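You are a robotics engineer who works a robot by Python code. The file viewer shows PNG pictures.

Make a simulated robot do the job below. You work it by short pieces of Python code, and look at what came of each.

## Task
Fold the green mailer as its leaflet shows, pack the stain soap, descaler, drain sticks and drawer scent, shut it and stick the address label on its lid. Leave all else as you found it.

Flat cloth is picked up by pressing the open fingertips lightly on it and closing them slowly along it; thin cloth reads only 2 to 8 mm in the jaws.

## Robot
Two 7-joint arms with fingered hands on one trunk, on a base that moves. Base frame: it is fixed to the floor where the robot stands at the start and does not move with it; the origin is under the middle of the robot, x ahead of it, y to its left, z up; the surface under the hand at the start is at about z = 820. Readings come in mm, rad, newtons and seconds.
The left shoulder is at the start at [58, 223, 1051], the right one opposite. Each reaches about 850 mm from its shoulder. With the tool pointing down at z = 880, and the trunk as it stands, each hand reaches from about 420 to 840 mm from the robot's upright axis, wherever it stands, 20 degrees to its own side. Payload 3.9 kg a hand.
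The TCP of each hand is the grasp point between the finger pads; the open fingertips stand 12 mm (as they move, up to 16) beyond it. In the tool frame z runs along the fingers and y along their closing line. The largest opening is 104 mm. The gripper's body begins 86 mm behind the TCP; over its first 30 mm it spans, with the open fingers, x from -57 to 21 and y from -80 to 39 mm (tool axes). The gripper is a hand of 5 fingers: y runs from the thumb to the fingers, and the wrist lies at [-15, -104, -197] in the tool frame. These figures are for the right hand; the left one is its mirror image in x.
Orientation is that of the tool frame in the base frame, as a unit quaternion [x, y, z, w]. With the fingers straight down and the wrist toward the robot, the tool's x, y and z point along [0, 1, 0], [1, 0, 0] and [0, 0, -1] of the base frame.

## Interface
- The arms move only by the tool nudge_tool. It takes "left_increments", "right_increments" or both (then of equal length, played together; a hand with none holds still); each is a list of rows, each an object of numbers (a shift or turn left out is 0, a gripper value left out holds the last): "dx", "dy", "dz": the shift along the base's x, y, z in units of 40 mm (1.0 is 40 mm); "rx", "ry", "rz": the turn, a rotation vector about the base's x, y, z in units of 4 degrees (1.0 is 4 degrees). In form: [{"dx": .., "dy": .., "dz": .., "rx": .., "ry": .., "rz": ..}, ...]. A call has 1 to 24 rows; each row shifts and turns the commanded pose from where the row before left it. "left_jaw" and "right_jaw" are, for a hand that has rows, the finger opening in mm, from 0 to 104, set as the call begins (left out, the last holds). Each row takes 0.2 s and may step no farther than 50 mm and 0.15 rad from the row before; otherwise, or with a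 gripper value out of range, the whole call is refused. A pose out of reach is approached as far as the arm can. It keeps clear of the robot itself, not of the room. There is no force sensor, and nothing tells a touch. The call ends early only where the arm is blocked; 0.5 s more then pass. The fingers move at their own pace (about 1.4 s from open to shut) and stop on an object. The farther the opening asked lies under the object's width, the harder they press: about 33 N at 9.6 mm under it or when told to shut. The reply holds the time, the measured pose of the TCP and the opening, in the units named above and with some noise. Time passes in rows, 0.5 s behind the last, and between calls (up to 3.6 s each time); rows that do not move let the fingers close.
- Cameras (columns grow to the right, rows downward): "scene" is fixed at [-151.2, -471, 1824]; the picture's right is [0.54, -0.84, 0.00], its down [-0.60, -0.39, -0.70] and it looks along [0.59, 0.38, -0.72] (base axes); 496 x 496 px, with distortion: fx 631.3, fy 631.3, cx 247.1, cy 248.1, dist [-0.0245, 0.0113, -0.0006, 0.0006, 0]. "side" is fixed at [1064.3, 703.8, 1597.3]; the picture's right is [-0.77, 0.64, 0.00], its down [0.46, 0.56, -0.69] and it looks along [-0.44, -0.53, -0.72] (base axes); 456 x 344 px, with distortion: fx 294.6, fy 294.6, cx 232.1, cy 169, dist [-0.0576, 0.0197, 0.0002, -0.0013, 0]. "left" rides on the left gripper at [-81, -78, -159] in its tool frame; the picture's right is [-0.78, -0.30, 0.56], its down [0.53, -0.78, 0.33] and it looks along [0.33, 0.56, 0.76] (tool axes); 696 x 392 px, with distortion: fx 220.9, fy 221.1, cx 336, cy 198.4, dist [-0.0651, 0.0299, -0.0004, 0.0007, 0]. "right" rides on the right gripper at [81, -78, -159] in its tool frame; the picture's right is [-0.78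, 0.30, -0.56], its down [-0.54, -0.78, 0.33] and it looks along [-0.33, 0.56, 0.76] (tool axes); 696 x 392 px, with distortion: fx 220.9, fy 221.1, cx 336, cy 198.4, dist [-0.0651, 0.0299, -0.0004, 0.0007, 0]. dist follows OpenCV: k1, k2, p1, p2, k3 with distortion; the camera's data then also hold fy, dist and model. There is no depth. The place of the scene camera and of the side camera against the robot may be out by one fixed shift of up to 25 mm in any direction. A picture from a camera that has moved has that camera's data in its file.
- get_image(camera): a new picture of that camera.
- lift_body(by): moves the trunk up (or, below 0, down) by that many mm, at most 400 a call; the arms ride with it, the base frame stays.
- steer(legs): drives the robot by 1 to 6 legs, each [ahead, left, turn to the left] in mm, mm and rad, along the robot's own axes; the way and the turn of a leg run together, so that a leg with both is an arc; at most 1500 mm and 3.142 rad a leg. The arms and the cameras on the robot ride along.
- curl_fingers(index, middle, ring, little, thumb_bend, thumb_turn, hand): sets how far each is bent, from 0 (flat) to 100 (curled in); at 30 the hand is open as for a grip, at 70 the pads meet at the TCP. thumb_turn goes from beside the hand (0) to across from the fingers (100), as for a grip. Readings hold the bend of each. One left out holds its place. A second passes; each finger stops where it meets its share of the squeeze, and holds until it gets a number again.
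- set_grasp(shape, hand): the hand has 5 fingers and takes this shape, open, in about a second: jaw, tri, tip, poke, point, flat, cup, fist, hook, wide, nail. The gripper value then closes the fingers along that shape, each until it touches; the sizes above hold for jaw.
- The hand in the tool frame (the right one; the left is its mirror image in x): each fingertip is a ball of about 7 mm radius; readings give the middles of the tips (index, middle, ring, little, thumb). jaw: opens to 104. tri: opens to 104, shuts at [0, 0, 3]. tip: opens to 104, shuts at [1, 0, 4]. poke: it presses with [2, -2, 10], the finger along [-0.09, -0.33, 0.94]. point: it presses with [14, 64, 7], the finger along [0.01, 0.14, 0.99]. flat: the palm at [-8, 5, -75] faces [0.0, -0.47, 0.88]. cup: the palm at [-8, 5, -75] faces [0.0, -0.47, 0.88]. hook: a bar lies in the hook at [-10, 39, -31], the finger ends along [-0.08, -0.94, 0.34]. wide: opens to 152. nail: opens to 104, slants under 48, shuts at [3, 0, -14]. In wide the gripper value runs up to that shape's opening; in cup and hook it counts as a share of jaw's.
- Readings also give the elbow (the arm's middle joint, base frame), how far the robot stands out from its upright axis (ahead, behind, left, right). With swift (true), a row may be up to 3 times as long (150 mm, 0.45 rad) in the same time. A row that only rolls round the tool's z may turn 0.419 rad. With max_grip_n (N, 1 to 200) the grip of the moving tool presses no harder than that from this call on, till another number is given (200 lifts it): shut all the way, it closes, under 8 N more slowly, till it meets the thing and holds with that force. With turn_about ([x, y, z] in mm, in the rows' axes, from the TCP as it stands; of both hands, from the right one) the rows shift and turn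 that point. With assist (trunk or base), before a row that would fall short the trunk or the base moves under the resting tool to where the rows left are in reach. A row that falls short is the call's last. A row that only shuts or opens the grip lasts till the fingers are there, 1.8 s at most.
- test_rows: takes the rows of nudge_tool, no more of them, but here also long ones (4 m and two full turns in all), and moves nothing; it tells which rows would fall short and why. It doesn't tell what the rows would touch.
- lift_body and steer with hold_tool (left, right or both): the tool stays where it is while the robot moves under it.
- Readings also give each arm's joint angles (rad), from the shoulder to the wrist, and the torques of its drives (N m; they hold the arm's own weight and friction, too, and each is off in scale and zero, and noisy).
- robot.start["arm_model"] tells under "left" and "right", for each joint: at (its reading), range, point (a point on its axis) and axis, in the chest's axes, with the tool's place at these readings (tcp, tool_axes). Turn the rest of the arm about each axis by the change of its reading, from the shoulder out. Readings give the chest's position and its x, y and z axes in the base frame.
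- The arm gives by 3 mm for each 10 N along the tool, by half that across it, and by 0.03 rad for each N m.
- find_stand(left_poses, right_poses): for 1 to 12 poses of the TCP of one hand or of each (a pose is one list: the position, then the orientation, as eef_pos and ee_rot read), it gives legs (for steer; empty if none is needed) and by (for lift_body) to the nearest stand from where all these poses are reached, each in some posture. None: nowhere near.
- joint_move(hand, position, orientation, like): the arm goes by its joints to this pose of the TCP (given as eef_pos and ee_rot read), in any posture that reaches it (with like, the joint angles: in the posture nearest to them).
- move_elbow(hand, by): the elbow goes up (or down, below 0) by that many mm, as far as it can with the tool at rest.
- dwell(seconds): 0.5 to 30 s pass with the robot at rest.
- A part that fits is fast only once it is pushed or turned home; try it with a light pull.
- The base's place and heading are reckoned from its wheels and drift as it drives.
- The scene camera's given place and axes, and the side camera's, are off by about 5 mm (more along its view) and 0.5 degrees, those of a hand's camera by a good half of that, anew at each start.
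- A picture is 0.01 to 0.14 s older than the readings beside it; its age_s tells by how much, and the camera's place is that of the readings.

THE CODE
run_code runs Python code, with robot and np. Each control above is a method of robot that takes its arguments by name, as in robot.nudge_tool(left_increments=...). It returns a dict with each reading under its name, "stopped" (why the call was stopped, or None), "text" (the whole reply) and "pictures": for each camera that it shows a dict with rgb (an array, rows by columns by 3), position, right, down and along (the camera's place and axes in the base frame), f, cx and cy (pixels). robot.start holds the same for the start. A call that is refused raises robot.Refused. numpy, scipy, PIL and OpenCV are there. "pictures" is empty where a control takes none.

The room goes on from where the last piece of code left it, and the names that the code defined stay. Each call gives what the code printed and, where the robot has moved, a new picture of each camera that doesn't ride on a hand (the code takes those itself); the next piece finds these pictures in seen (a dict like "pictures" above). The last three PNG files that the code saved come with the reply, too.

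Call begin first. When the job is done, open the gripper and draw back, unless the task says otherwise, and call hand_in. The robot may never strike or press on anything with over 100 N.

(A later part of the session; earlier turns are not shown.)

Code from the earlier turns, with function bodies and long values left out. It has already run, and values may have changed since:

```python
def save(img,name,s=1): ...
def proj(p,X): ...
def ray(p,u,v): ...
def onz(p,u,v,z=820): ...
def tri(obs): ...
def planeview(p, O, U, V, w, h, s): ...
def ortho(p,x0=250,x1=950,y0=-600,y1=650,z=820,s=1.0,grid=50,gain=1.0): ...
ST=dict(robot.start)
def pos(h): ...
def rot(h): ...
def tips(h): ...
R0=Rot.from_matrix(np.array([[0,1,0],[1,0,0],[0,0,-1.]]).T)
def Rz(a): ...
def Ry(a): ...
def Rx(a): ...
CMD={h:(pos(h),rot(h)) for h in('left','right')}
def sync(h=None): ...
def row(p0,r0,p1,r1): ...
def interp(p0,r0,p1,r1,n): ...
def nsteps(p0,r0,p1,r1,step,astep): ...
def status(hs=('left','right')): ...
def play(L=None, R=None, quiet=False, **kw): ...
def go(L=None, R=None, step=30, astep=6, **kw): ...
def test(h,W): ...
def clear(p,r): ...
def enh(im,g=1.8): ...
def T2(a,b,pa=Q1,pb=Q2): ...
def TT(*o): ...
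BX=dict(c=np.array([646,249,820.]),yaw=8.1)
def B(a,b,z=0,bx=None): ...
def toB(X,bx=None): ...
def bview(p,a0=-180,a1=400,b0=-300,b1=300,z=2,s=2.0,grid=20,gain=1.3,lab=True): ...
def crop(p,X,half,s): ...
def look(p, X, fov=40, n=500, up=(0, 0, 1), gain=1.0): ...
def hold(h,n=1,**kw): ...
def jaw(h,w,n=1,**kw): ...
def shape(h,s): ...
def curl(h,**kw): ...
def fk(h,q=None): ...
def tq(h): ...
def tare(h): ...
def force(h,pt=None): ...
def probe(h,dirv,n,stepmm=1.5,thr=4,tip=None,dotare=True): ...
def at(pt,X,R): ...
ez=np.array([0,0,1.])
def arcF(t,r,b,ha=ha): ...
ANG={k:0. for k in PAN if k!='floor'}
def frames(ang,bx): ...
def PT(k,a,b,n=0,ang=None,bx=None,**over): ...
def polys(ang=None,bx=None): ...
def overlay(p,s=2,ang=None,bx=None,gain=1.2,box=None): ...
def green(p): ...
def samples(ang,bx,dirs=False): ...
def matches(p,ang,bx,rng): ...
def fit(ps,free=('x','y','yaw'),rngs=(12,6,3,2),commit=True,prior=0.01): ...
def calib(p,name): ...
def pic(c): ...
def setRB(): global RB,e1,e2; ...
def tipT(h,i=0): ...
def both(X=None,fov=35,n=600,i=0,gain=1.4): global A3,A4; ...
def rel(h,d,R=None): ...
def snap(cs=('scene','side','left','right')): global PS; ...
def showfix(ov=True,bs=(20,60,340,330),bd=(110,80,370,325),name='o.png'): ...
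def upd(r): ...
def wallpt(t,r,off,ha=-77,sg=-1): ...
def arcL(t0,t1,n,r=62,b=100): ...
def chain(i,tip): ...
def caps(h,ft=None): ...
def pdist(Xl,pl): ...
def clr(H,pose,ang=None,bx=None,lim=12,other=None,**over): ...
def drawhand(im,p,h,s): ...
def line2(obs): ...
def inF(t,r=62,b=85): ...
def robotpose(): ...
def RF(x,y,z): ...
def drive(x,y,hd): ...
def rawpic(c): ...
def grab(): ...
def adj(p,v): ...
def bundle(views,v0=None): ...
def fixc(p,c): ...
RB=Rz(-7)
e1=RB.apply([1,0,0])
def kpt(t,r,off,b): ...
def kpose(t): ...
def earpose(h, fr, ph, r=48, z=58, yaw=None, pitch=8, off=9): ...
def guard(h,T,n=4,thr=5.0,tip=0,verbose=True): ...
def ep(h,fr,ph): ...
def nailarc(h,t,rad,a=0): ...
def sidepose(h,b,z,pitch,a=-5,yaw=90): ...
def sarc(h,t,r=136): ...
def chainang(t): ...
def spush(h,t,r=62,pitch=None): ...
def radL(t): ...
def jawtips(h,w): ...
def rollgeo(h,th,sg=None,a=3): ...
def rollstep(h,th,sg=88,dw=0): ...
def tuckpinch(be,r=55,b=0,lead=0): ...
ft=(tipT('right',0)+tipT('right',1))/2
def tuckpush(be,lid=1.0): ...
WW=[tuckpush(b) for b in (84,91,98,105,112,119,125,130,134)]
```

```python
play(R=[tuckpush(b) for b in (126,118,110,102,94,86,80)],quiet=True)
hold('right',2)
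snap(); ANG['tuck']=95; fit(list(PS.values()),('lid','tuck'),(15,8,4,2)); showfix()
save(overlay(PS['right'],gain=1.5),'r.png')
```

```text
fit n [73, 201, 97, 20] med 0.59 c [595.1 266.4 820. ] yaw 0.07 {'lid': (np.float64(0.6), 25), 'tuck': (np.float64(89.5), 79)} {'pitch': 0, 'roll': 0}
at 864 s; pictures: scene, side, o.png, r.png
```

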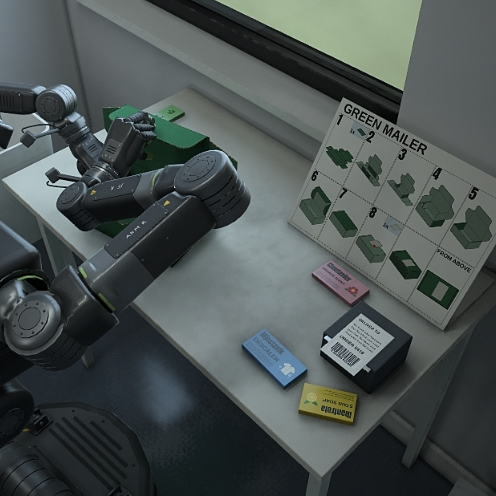

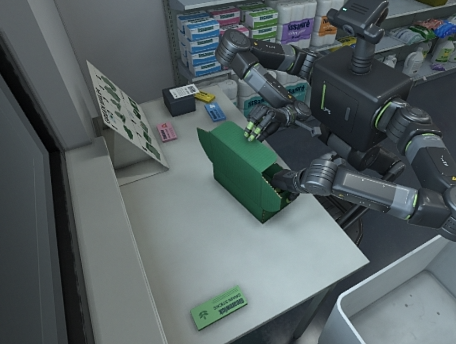

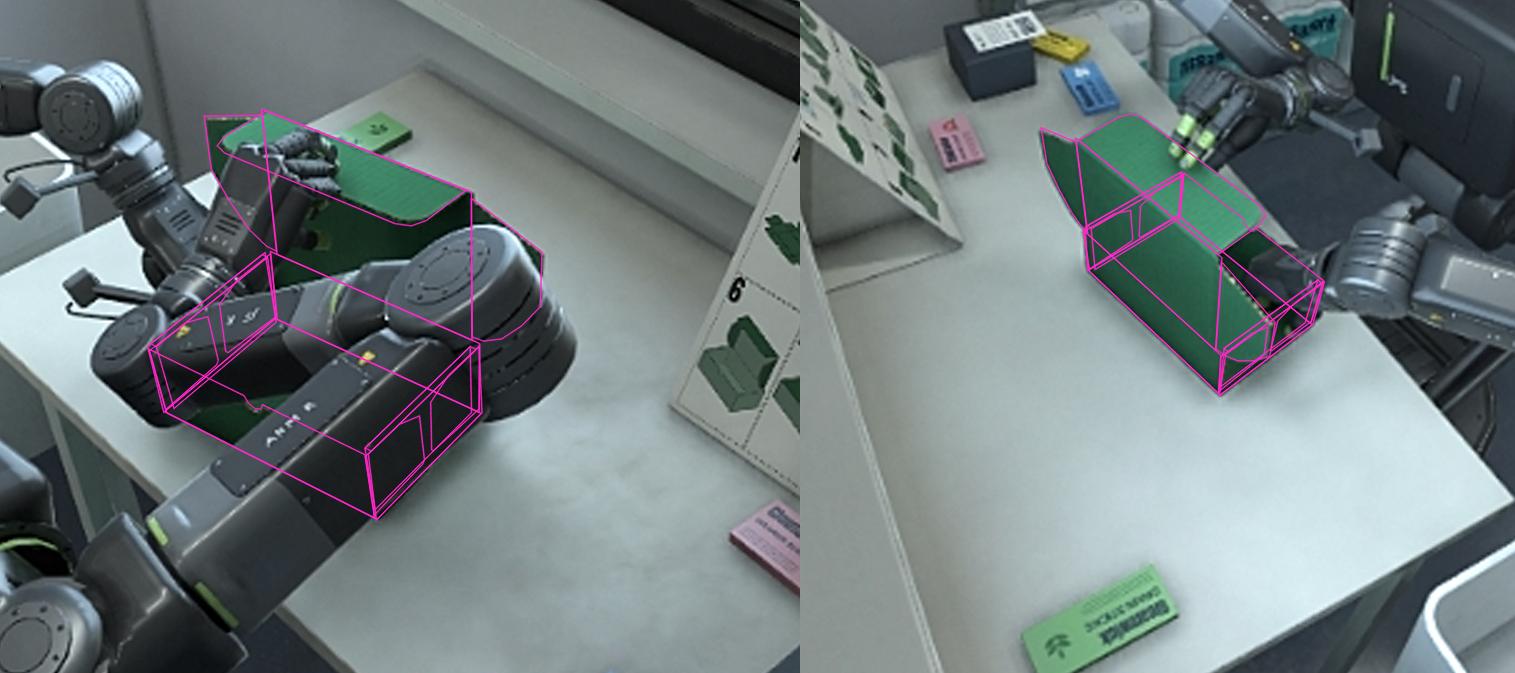

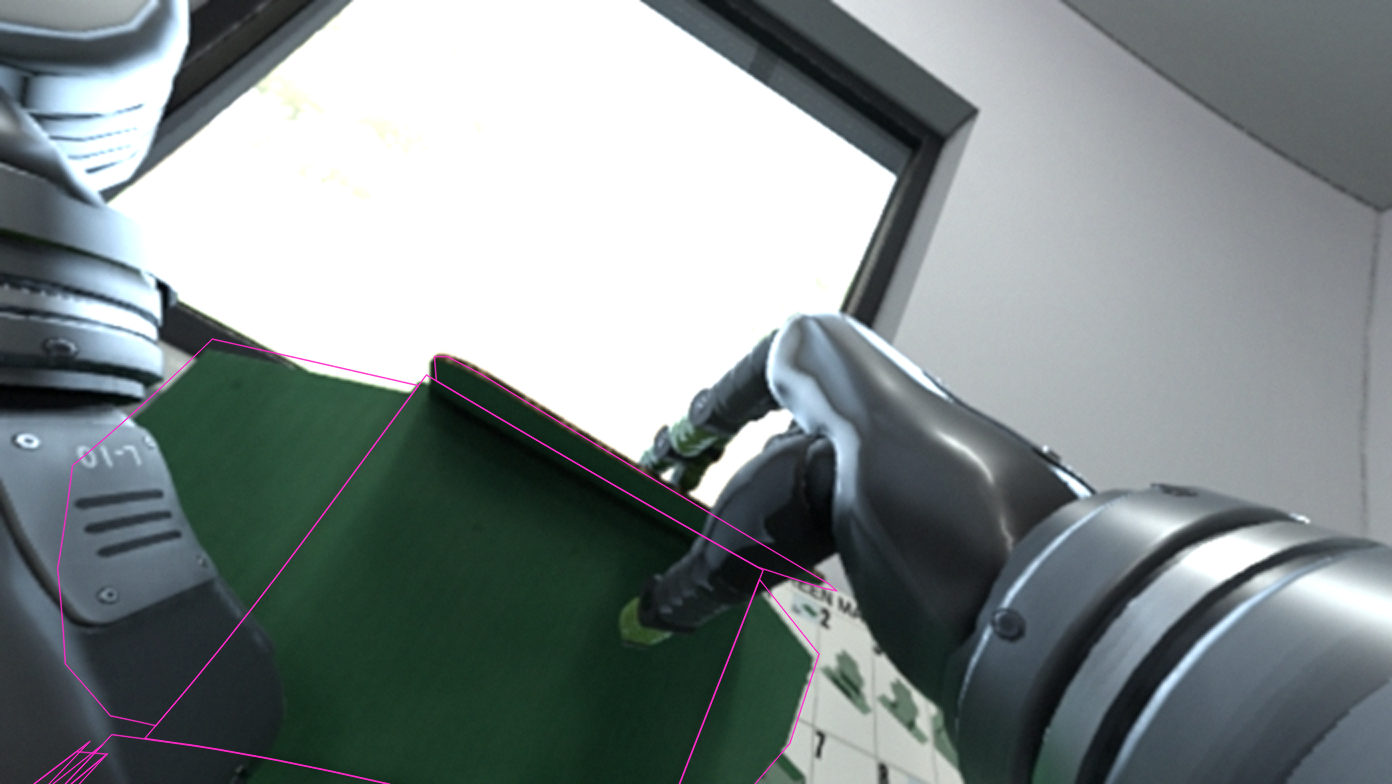

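```python
ANG['lid']=0.8
go(R=tuckpinch(86,r=54,lead=-10),quiet=True)
jaw('right',0,5); print(np.array(ST['right_fingertips'])[[0,1,4]])
play(R=[tuckpinch(be,r=54,lead=ld) for be,ld in [(80,-8),(74,-7),(68,-6),(62,-5),(57,-5)]],quiet=True)
snap(); ANG['tuck']=57; fit(list(PS.values()),('lid','tuck'),(15,8,4,2)); 
ANG['lid']=0.8
play(R=[tuckpinch(be,r=54,lead=-4) for be in (63,70)],quiet=True)
jaw('right',50,4)
snap(); ANG['tuck']=72; fit(list(PS.values()),('lid','tuck'),(15,8,4,2)); showfix()
```

```text
[[  7.7  -0.3   2.9]
 [ -7.4   2.6   4. ]
 [  0.2 -27.9   3. ]]
fit n [102, 200, 108, 38] med 0.67 c [595.1 266.4 820. ] yaw 0.07 {'lid': (np.float64(-1.1), 17), 'tuck': (np.float64(68.7), 53)} {'pitch': 0, 'roll': 0}
fit n [76, 193, 104, 9] med 1.09 c [595.1 266.4 820. ] yaw 0.07 {'lid': (np.float64(-0.6), 16), 'tuck': (np.float64(69.4), 35)} {'pitch': 0, 'roll': 0}
at 872 s; pictures: scene, side, o.png
```

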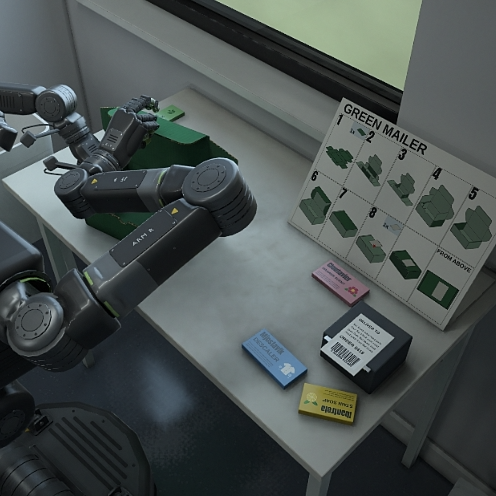

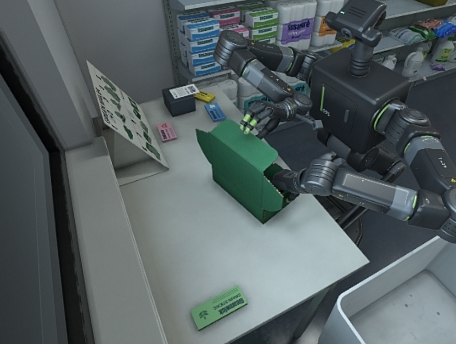

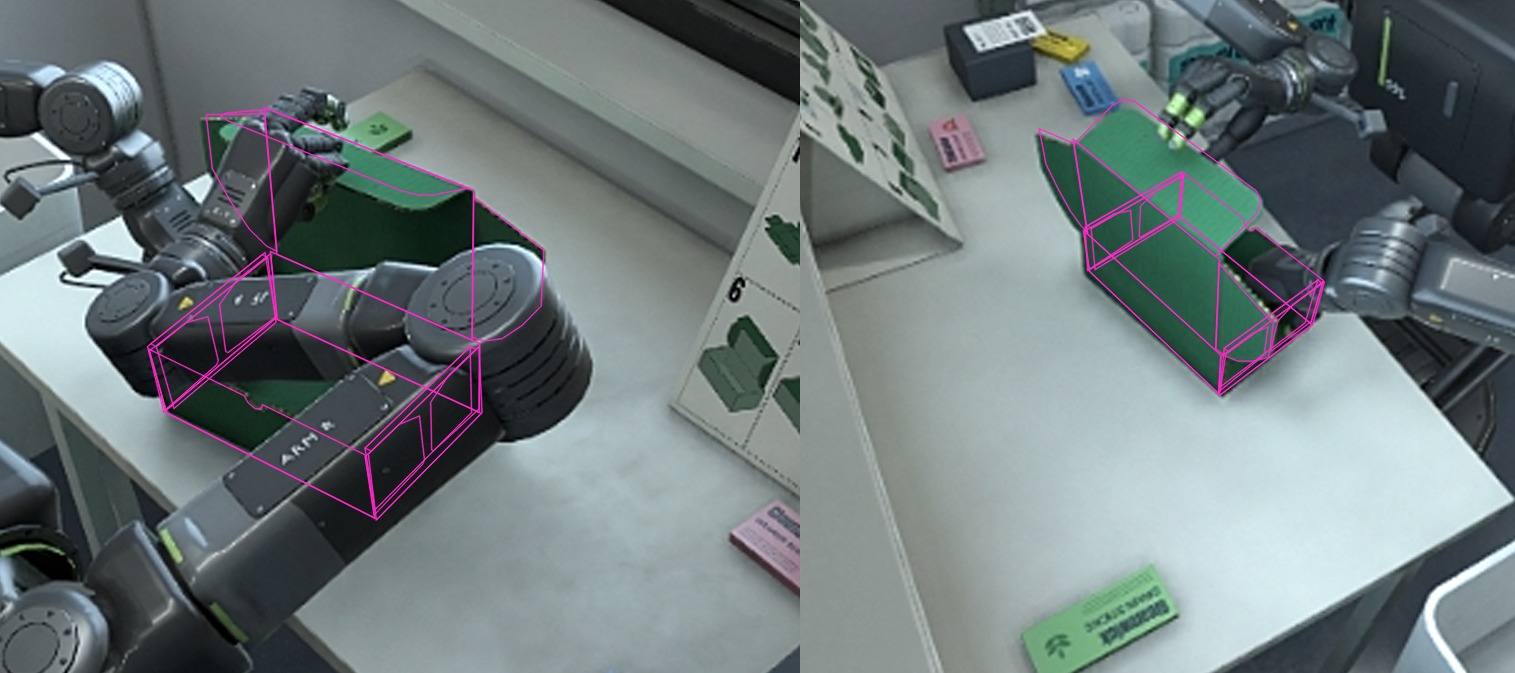

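```python
ANG['tuck']=82; fit(list(PS.values()),('x','y','yaw','lid','tuck'),(10,6,4,2)); setRB(); showfix()
save(overlay(PS['right'],gain=1.5),'r.png')
```

```text
fit n [79, 208, 136, 28] med 0.52 c [600.1 269.7 820. ] yaw 1.5 {'lid': (np.float64(2.7), 17), 'tuck': (np.float64(80.0), 52)} {'pitch': 0, 'roll': 0}
at 872 s; pictures: o.png, r.png
```

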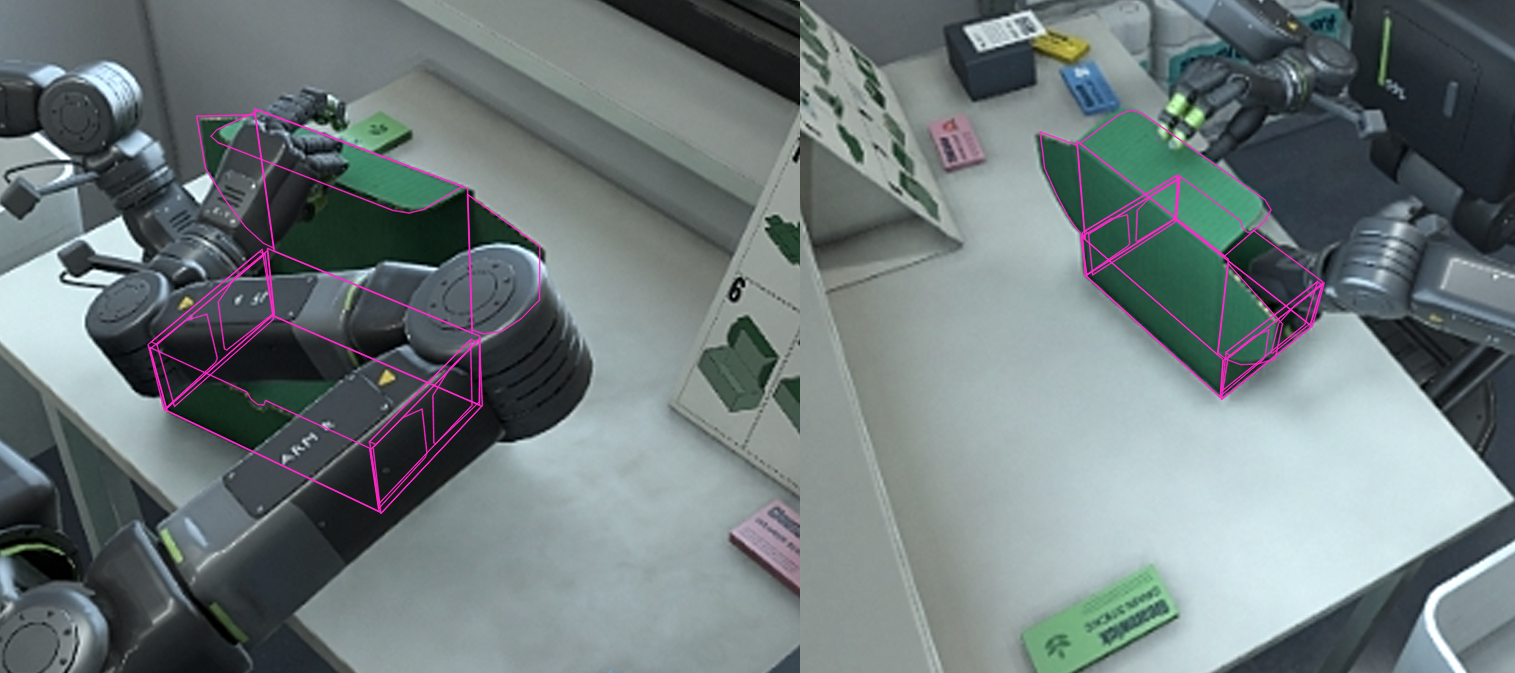

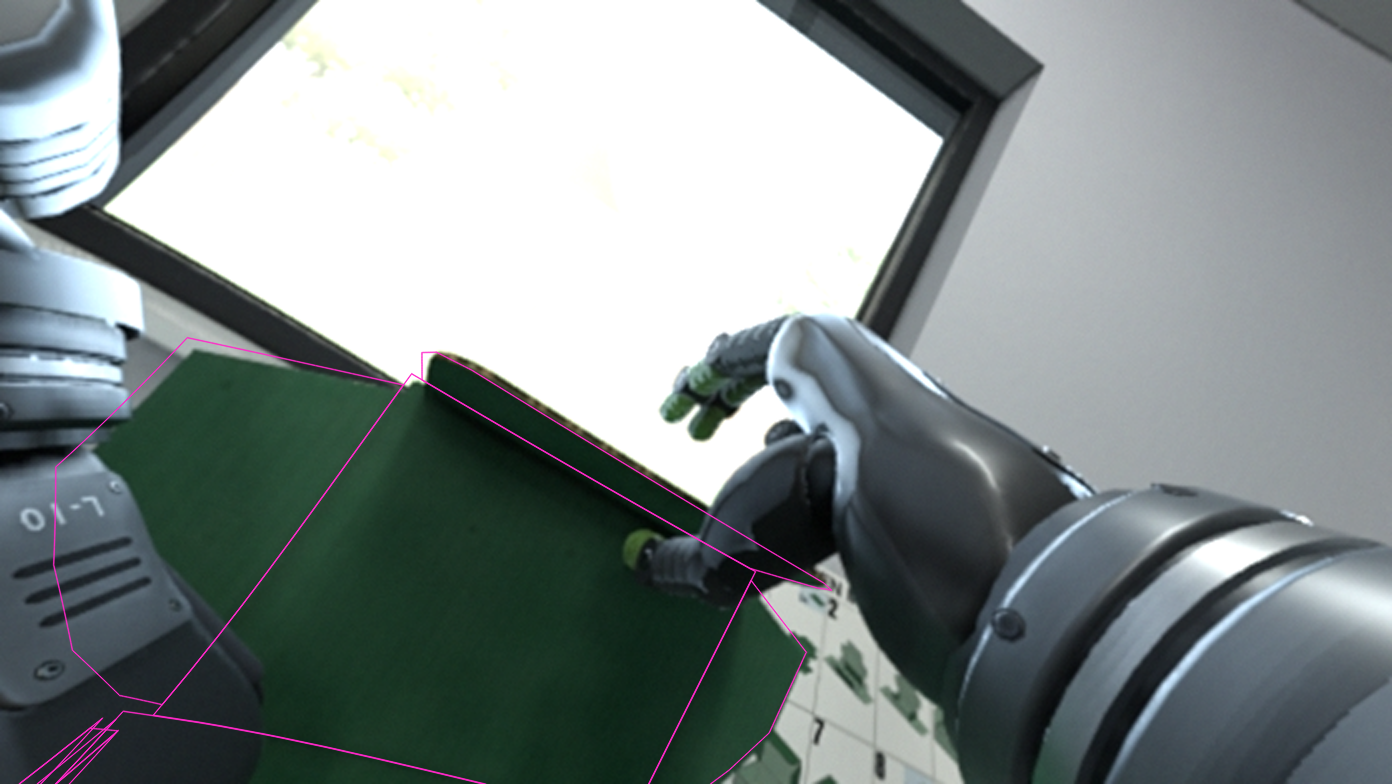

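```python
fit([PS['scene'],PS['side'],PS['left']],('x','y','yaw','lid'),(6,4,2)); setRB()
go(R=tuckpinch(80,r=54,lead=-8),quiet=True)
jaw('right',0,5); hold('right',4); print(np.array(ST['right_fingertips'])[[0,1,4]])
play(R=[tuckpinch(be,r=53,lead=ld) for be,ld in [(74,-9),(68,-10),(62,-11),(57,-12),(53,-12)]],quiet=True)
snap(); an0=dict(ANG); ANG['tuck']=55; fit(list(PS.values()),('lid','tuck'),(15,8,4,2)); a=overlay(PS['side'],s=3,box=None)[200:950,350:1100]
ANG.update(an0)
play(R=[tuckpinch(be,r=54,lead=-4) for be in (60,68)],quiet=True)
jaw('right',50,4)
go(R=rel('right',-e1*45+ez*15),quiet=True)
snap(); ANG['tuck']=70; fit(list(PS.values()),('x','y','yaw','lid','tuck'),(10,6,4,2)); setRB(); showfix(); save(a,'s.png')
```

```text
fit n [75, 209, 155] med 0.56 c [599.5 270.  820. ] yaw 2.32 {'lid': (np.float64(3.1), 15)} {'pitch': 0, 'roll': 0}
[[ 8.4  4.9  2.7]
 [-9.1  5.1  4. ]
 [ 0.2 -6.4  2.1]]
fit n [86, 189, 139, 43] med 0.79 c [599.5 270.  820. ] yaw 2.32 {'lid': (np.float64(5.0), 10), 'tuck': (np.float64(53.2), 36)} {'pitch': 0, 'roll': 0}
Traceback (most recent call last):
  File "code121", line 8, in <module>
    play(R=[tuckpinch(be,r=54,lead=-4) for be in (60,68)],quiet=True)
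    ~~~~^^^^^^^^^^^^^^^^^^^^^^^^^^^^^^^^^^^^^^^^^^^^^^^^^^^^^^^^^^^^^
  File "code3", line 44, in play
    res=upd(robot.nudge_tool(**a,**kw))
            ~~~~~~~~~~~~~~~~^^^^^^^^^^
Refused: row 1 steps farther than a row can; nothing moved
at 880 s; pictures: scene, side
```

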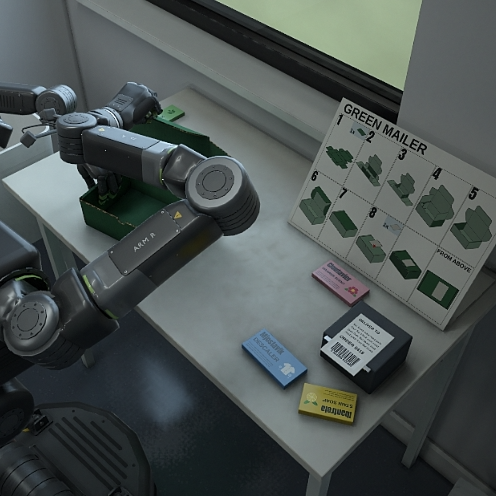

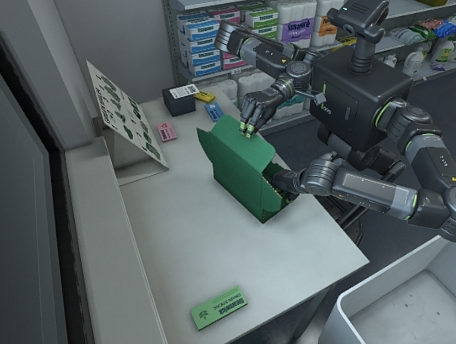

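```python
print(toB(CMD['right'][0]),toB(pos('right')))
CMD['right']=tuckpinch(53,r=53,lead=-12); status(('right',))
go(R=[tuckpinch(be,r=54,lead=-7) for be in (60,68)],quiet=True)
jaw('right',50,4)
go(R=rel('right',-e1*45+ez*15),quiet=True)
snap(); ANG['tuck']=70; fit(list(PS.values()),('x','y','yaw','lid','tuck'),(10,6,4,2)); setRB(); showfix()
```

```text
[ 41.1  -0.  266.1] [ 43.2  -0.3 265.4]
right pos [ 642.7  271.4 1085.4] err [ 2.1 -0.2 -0.7] aerr [-0.3 -0.   0. ] w 0.0 elbow [ 426.4  -51.6 1184.9] q [2.15, 0.36, -1.57, 2.13, 0.62, -1.56, 1.64]
fit n [76, 222, 154, 38] med 0.57 c [598.4 269.8 820. ] yaw 1.09 {'lid': (np.float64(1.9), 21), 'tuck': (np.float64(74.5), 73)} {'pitch': 0, 'roll': 0}
at 885 s; pictures: scene, side, o.png
```

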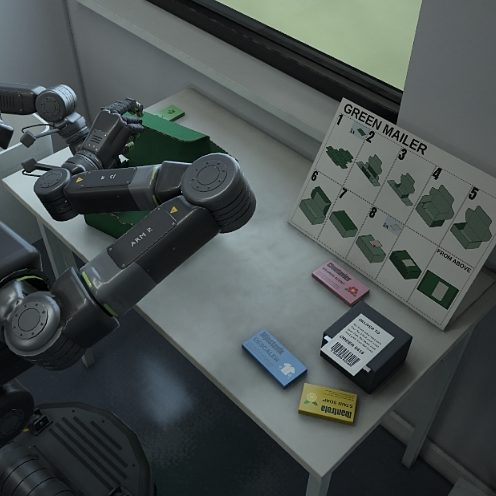

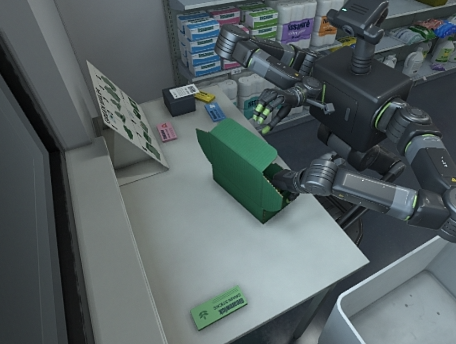

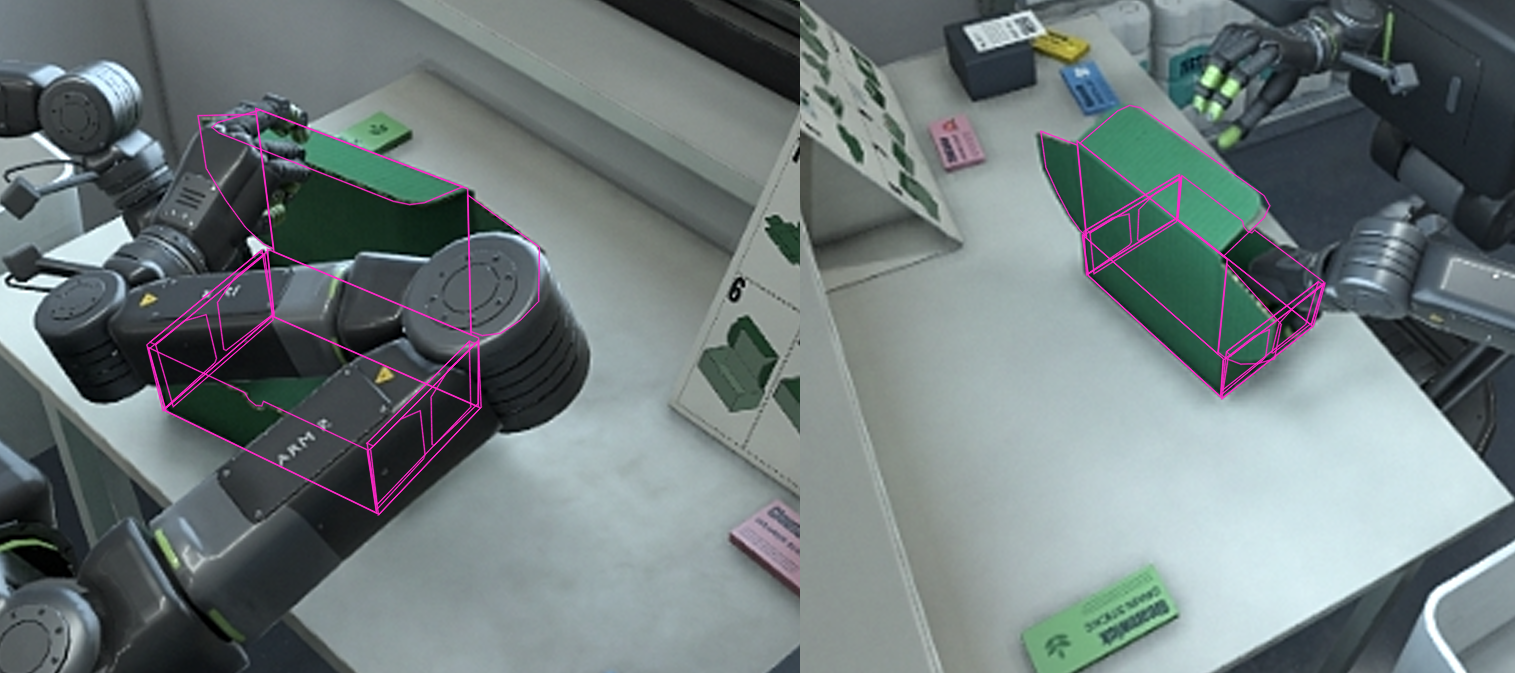

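```python
from scipy.spatial.transform import Rotation as Rot
def dustR(h,th,tilt=30):
    sgn=1 if h=='left' else -1
    # hand with fingers behind the flap, tool z towards the crease, tilted down by tilt
    z=np.array([0,-sgn*np.cos(np.radians(tilt)),-np.sin(np.radians(tilt))]); y=np.array([1.,0,0]); x=np.cross(y,z)
    return RB*Rz(sgn*th)*Rot.from_matrix(np.c_[x,y,z])
def dustpinch(h,th,r=51,lead=0,tilt=30,fa=248):
    sgn=1 if h=='left' else -1; k='DL' if h=='left' else 'DR'
    X=PT(k,fa,sgn*(110+r),0,**{k:th})
    return at(np.array([0,0,3.]),X,dustR(h,th+lead,tilt))
HR=caps('right'); HL=caps('left')
for tilt in (15,30,45):
    p0=dustpinch('right',0,tilt=tilt)
    WD=[(B(-40,-120,260),RB*Rz(25)*Ry(-35)*R0),(B(20,-240,215),RB*Rz(10)*Rx(25)*R0),(p0[0]-p0[1].apply([0,0,45]),p0[1]),p0]+[dustpinch('right',t,tilt=tilt) for t in (25,50,75,92)]
    print(tilt,test('right',WD)['text'][:330])
    for w,t in zip(WD,(0,0,0,0,25,50,75,92)): print('  ',toB(w[0]),clr(HR,w,other=(HL,CMD['left']),DR=t))
```

```text
15 every row is in reach
right fingertips at the last pose, as now bent (base frame): [[639.0, 131.0, 1002.0], [634.0, 131.0, 985.0], [573.0, 171.0, 984.0], [564.0, 172.0, 976.0], [636.0, 196.0, 993.0]]
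   [ -40. -120.  260.] {}
   [  20. -240.  215.] {}
   [  85.8 -207.4  184.7] {}
   [  85.8 -163.9  173. ] {}
   [  63.  -158.8  173.8] {}
   [  44.5 -144.6  174.4] {}
   [  33.8 -123.9  174.8] {}
   [  32.  -108.1  174.9] {}
30 every row is in reach
right fingertips at the last pose, as now bent (base frame): [[641.0, 131.0, 1001.0], [632.0, 131.0, 985.0], [573.0, 171.0, 1001.0], [562.0, 172.0, 995.0], [636.0, 196.0, 993.0]]
   [ -40. -120.  260.] {}
   [  20. -240.  215.] {}
   [  85.8 -202.6  196.2] {}
   [  85.8 -163.6  173.7] {}
   [  63.2 -158.6  174.5] {}
   [  44.8 -144.5  175.2] {}
   [  34.1 -123.9  175.5] {}
   [  32.3 -108.1  175.6] {}
45 right hand would fall short: row 8 (row 8: joint 6, 7 at its end (1 is at the shoulder); short by 11.0 mm and 0.192 rad; another posture of the arm reaches the last pose; with assist the robot looks for a place from which the rows are in reach)
right fingertips at the last pose, as now bent (base frame): [[643.0, 131.0, 999.0], 
   [ -40. -120.  260.] {}
   [  20. -240.  215.] {}
   [  85.8 -194.9  206.2] {}
   [  85.8 -163.1  174.4] {}
   [  63.4 -158.1  175.1] {}
   [  45.1 -144.1  175.8] {}
   [  34.5 -123.7  176.1] {}
   [  32.7 -108.1  176.2] {}
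at 885 s; pictures: scene, side
```

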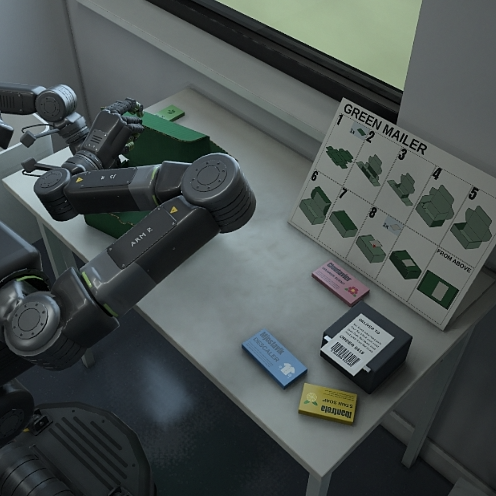

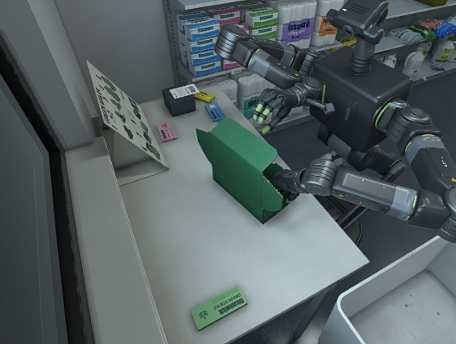

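```python
p0=dustpinch('right',0,tilt=15)
go(R=[(B(-40,-120,260),RB*Rz(25)*Ry(-35)*R0),(B(20,-240,215),RB*Rz(10)*Rx(25)*R0),(p0[0]-p0[1].apply([0,0,48]),p0[1])],quiet=True,right_jaw=40)
status()
snap(); fit(list(PS.values()),('x','y','yaw','roll','lid','tuck','DR','F'),(6,4,2)); setRB(); showfix()
save(overlay(PS['right'],gain=1.4),'r.png')
```

```text
left pos [573.6 383.  868.1] err [-0.8  1.2  0.6] aerr [-0.2 -0.1 -0. ] w 3.2 elbow [ 454.8  754.7 1072.9] q [1.84, 0.98, -1.66, 2.0, 1.98, -0.98, -0.62]
right pos [ 687.2   61.4 1003.8] err [-1.   0.2 -1.6] aerr [ 0.1 -0.3 -0.2] w 40.6 elbow [ 291.2 -215.7 1030. ] q [1.57, 1.05, -1.39, 1.55, 2.65, -0.63, 0.2]
fit n [282, 219, 134, 194] med 0.34 c [600.3 267.1 820. ] yaw 2.3 {'lid': (np.float64(1.6), 63), 'tuck': (np.float64(73.7), 127), 'DR': (np.float64(1.0), 73), 'F': (np.float64(88.9), 73)} {'pitch': 0, 'roll': np.float64(0.7)}
at 890 s; pictures: scene, side, o.png, r.png
```

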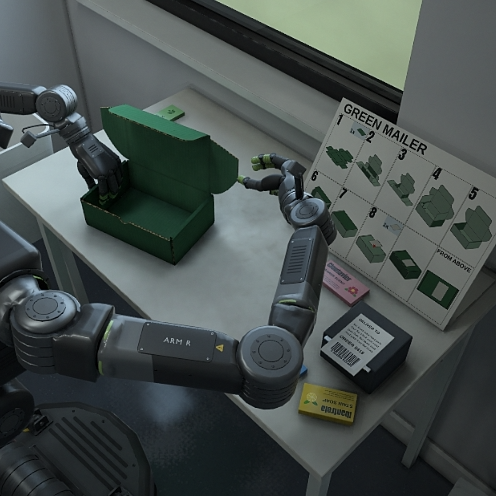

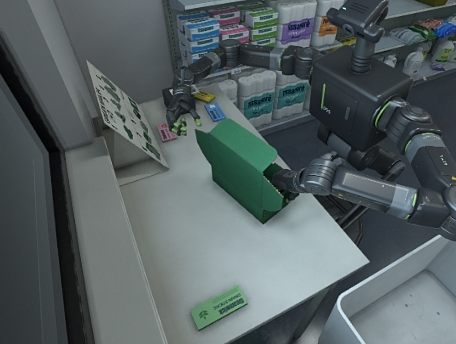

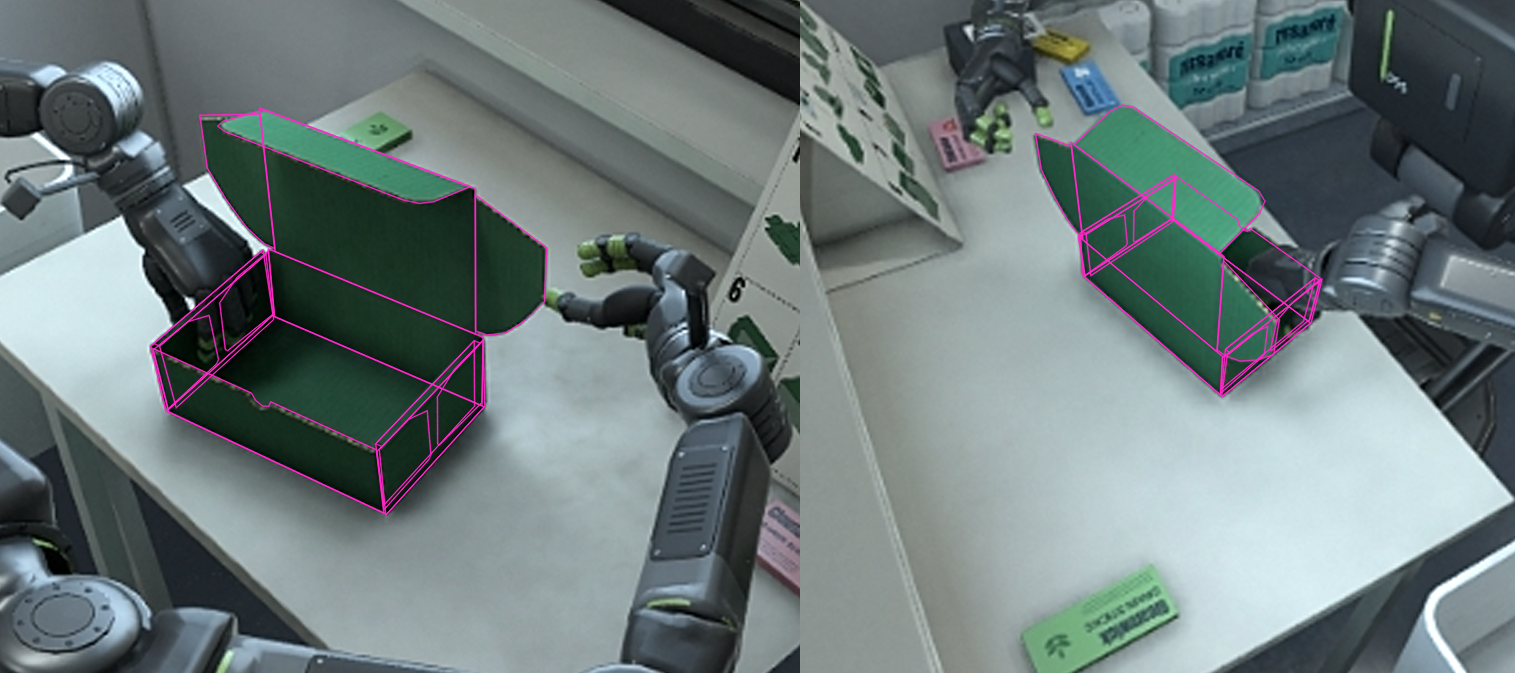

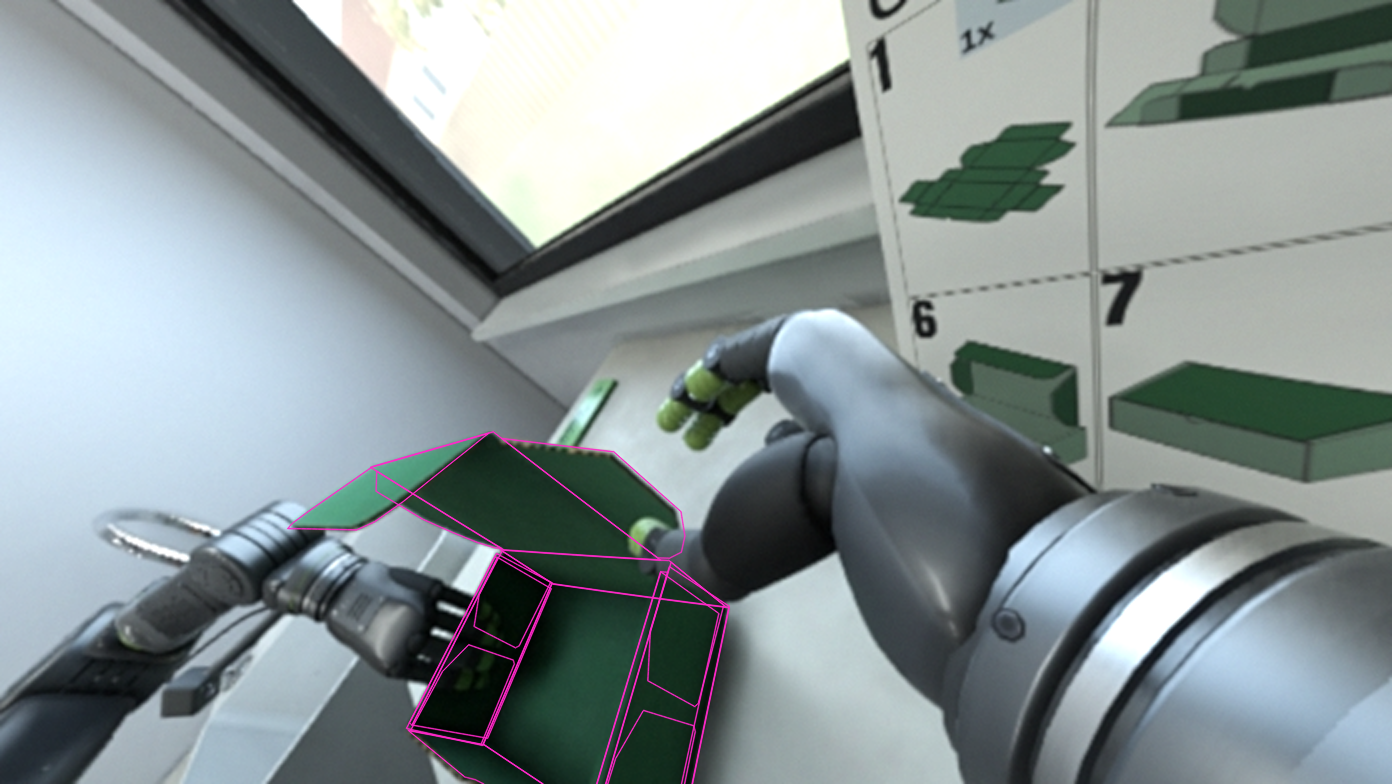

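```python
print(np.array(ST['left_fingertips']),[toB(t) for t in tips('left')])
go(R=dustpinch('right',1,tilt=15),quiet=True)
jaw('right',0,5); hold('right',3); print(np.array(ST['right_fingertips'])[[0,1,4]])
for T in ([4,8,13,18,24,30],[36,42,48,54,60],[66,72,78,84,89,93]):
    play(R=[dustpinch('right',t,r=50.5,lead=min(t*0.4,5),tilt=15) for t in T],quiet=True)
    print(T[-1],toB(pos('right')),RB.inv().apply(pos('right')-CMD['right'][0]),ST['stopped'])
snap(); ANG['DR']=92; fit(list(PS.values()),('x','y','yaw','lid','DR'),(10,6,4,2)); showfix()
save(overlay(PS['right'],gain=1.4),'r.png')
```

```text
[[ -6.3   8.2   4.3]
 [ 10.3   7.2   3.6]
 [ 28.2   3.8   0.7]
 [ 41.8   4.5 -12.3]
 [ -0.2 -14.2   3.4]] [array([-29.3, 109.6,  43.8]), array([-12.7, 108.5,  44.6]), array([  5.5, 109.5,  47.5]), array([ 18.9, 107.2,  60.5]), array([-20.4, 131. ,  44.6])]
[[ 8.5  3.6  2.7]
 [-8.8  3.2  3. ]
 [-1.  -7.8  2.2]]
30 [  59.2 -159.4  170.9] [-0.4 -1.  -1.2] None
60 [  58.9 -158.8  171.8] [ 18.8 -20.   -1.3] None
93 [  56.9 -157.9  171.1] [ 23.8 -48.7  -2.6] None
fit n [206, 200, 157, 87] med 0.58 c [598.5 272.2 820. ] yaw 2.42 {'lid': (np.float64(3.9), 47), 'DR': (np.float64(113.1), 21)} {'pitch': 0, 'roll': np.float64(0.7)}
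at 899 s; pictures: scene, side, o.png, r.png
```

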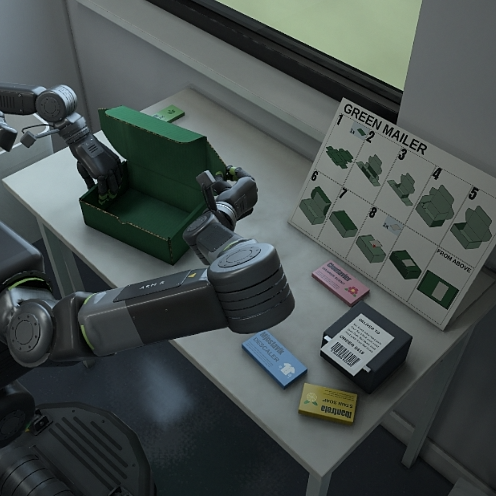

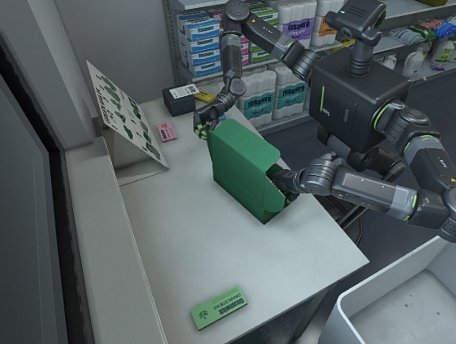

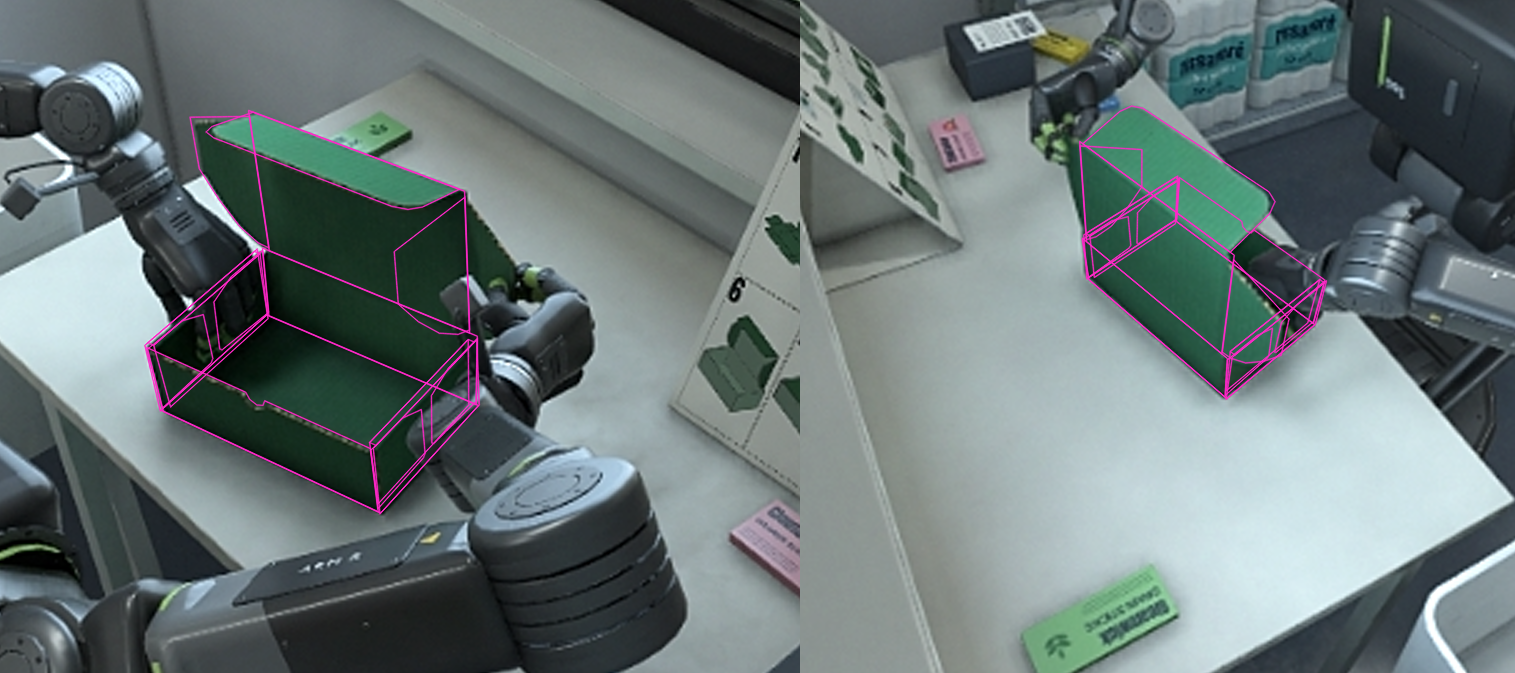

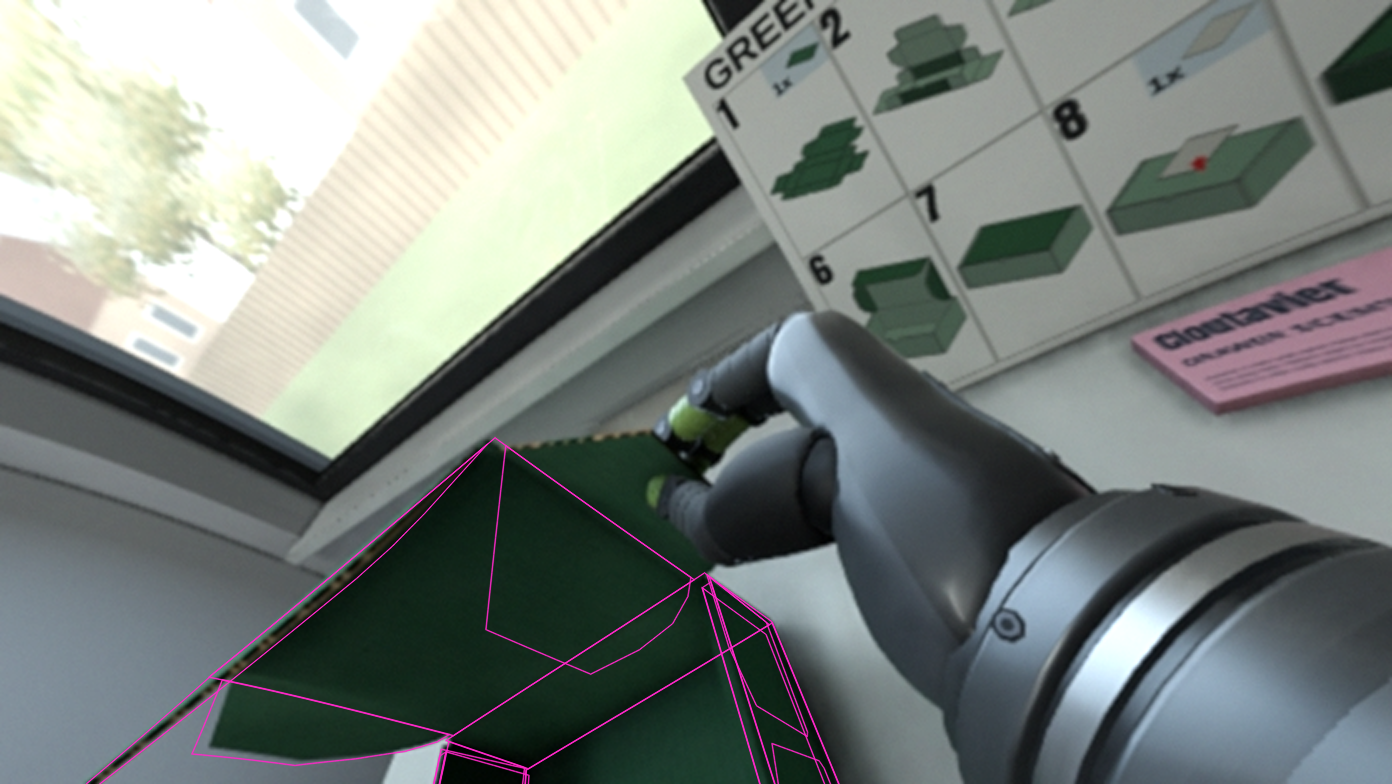

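```python
print(ST['text'][:900])
sync('right'); status()
ANG['DR']=33; ANG['lid']=2; fit(list(PS.values()),('x','y','yaw','lid','DR'),(6,4,2)); setRB()
for tilt in (0,15,30):
    print(tilt,test('right',[dustpinch('right',t,r=50.5,lead=4,tilt=tilt) for t in (38,50,65,80,93)])['text'][:420])
print([ (j['range']) for j in ST['arm_model']['right']['joints']] if 'joints' in ST['arm_model']['right'] else ST['arm_model']['right'])
```

```text
time: 899.0
left_eef_pos: [572.8, 383.6, 867.4]
left_ee_rot: [0.999, -0.044, 0.001, 0.002]
left_grip_width: 2.8
left_shape: jaw
left_bend: [70.0, 70.0, 71.0, 71.0, 67.0, 100.0]
left_fingertips: [[-5.7, 7.7, 3.9], [10.3, 7.2, 3.6], [27.0, 3.2, -0.4], [41.8, 4.5, -12.3], [-0.8, -15.6, 4.3]]
left_joint angles: [1.864, 0.99, -1.663, 2.005, 1.986, -0.993, -0.614]
left_joint torques: [12.45, -3.52, 5.81, -0.9, 0.45, 1.29, -0.07]
left_elbow: [453.6, 754.8, 1072.2]
right_eef_pos: [663.5, 111.6, 991.1]
right_ee_rot: [0.697, 0.373, 0.543, -0.281]
right_grip_width: 0.2
right_shape: tri
right_bend: [71.0, 71.0, 100.0, 100.0, 68.0, 100.0]
right_fingertips: [[8.5, 3.6, 2.7], [-8.5, 4.1, 3.9], [-24.8, -4.7, -64.8], [-36.9, -5.0, -70.1], [-0.3, -7.0, 1.7]]
right_joint angles: [2.487, 0.866, -2.574, 2.22, 2.869, 0.677, 0.517]
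right_joint torques: [12.51, -4.94, 6.94, 0.14, -0.95, 0.47, -0.2]
right_elbow:
left pos [572.8 383.6 867.4] err [-1.6  1.8 -0.1] aerr [-0.2 -0.1 -0. ] w 2.8 elbow [ 453.6  754.8 1072.2] q [1.86, 0.99, -1.66, 2.0, 1.99, -0.99, -0.61]
right pos [663.5 111.6 991.1] err [0. 0. 0.] aerr [0. 0. 0.] w 0.2 elbow [ 296.6 -184.  1183.1] q [2.49, 0.87, -2.57, 2.22, 2.87, 0.68, 0.52]
fit n [217, 208, 164, 92] med 0.58 c [598.5 272.3 820. ] yaw 2.33 {'lid': (np.float64(3.9), 45), 'DR': (np.float64(24.5), 52)} {'pitch': 0, 'roll': np.float64(0.7)}
0 every row is in reach
right fingertips at the last pose, as now bent (base frame): [[637.0, 161.0, 998.0], [638.0, 161.0, 980.0], [570.0, 175.0, 964.0], [565.0, 176.0, 952.0], [637.0, 172.0, 989.0]]
15 right hand would fall short: row 1, 2, 3, 4, 5 (row 1: joint 3, 5 at its end (1 is at the shoulder); short by 12.0 mm and 0.087 rad; another posture of the arm reaches the last pose; with assist the robot looks for a place from which the rows are in reach)
right fingertips at the last pose, as now bent (base frame): [[639.0, 160.0, 998.0], [635.0, 161.0, 980.0], [565.0, 176.0, 982.0], [558.0, 176.0, 972.0], [637.0, 1
30 right hand would fall short: row 1, 2, 3, 4, 5 (row 1: joint 3, 5 at its end (1 is at the shoulder); short by 13.0 mm and 0.279 rad; the last pose is in reach with the trunk moved by -50.0 mm; with assist the robot looks for a place from which the rows are in reach)
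right fingertips at the last pose, as now bent (base frame): [[641.0, 160.0, 997.0], [633.0, 161.0, 981.0], [566.0, 176.0, 1001.0], [556.0, 176.0, 993.0]
{'at': [1.87239, 0.6812, -0.91351, 1.87431, 1.26571, -1.9703, 1.00147], 'range': [[-1.15192, 2.96706], [-0.40143, 2.56563], [-2.56563, 2.56563], [0.03491, 2.51327], [-2.86234, 2.86234], [-2.00713, 2.00713], [-3.00197, 3.00197]], 'point': [[37.4, -153.5, 0.3], [37.4, -223.0, 0.3], [110.2, -284.9, 23.2], [286.1, -417.0, 91.2], [307.6, -350.3, 160.9], [319.4, -190.9, 290.3], [359.5, -190.9, 252.6]], 'axis': [[0.0, -1.0, 0.0001], [0.2994, -0.0001, -0.9541], [0.7412, -0.6297, 0.2326], [-0.6041, -0.4746, 0.6402], [0.0578, 0.7751, 0.6292], [0.5767, -0.5404, 0.6127], [0.7282, 0.0001, -0.6853]], 'slides': [False, False, False, False, False, False, False], 'tcp': [455.8, -175.8, 113.5], 'tool_axes': [[0.0009, 1.0, 0.0012], [0.9856, -0.0011, 0.1691], [0.1691, 0.001, -0.9856]]}
at 899 s; pictures: scene, side
```

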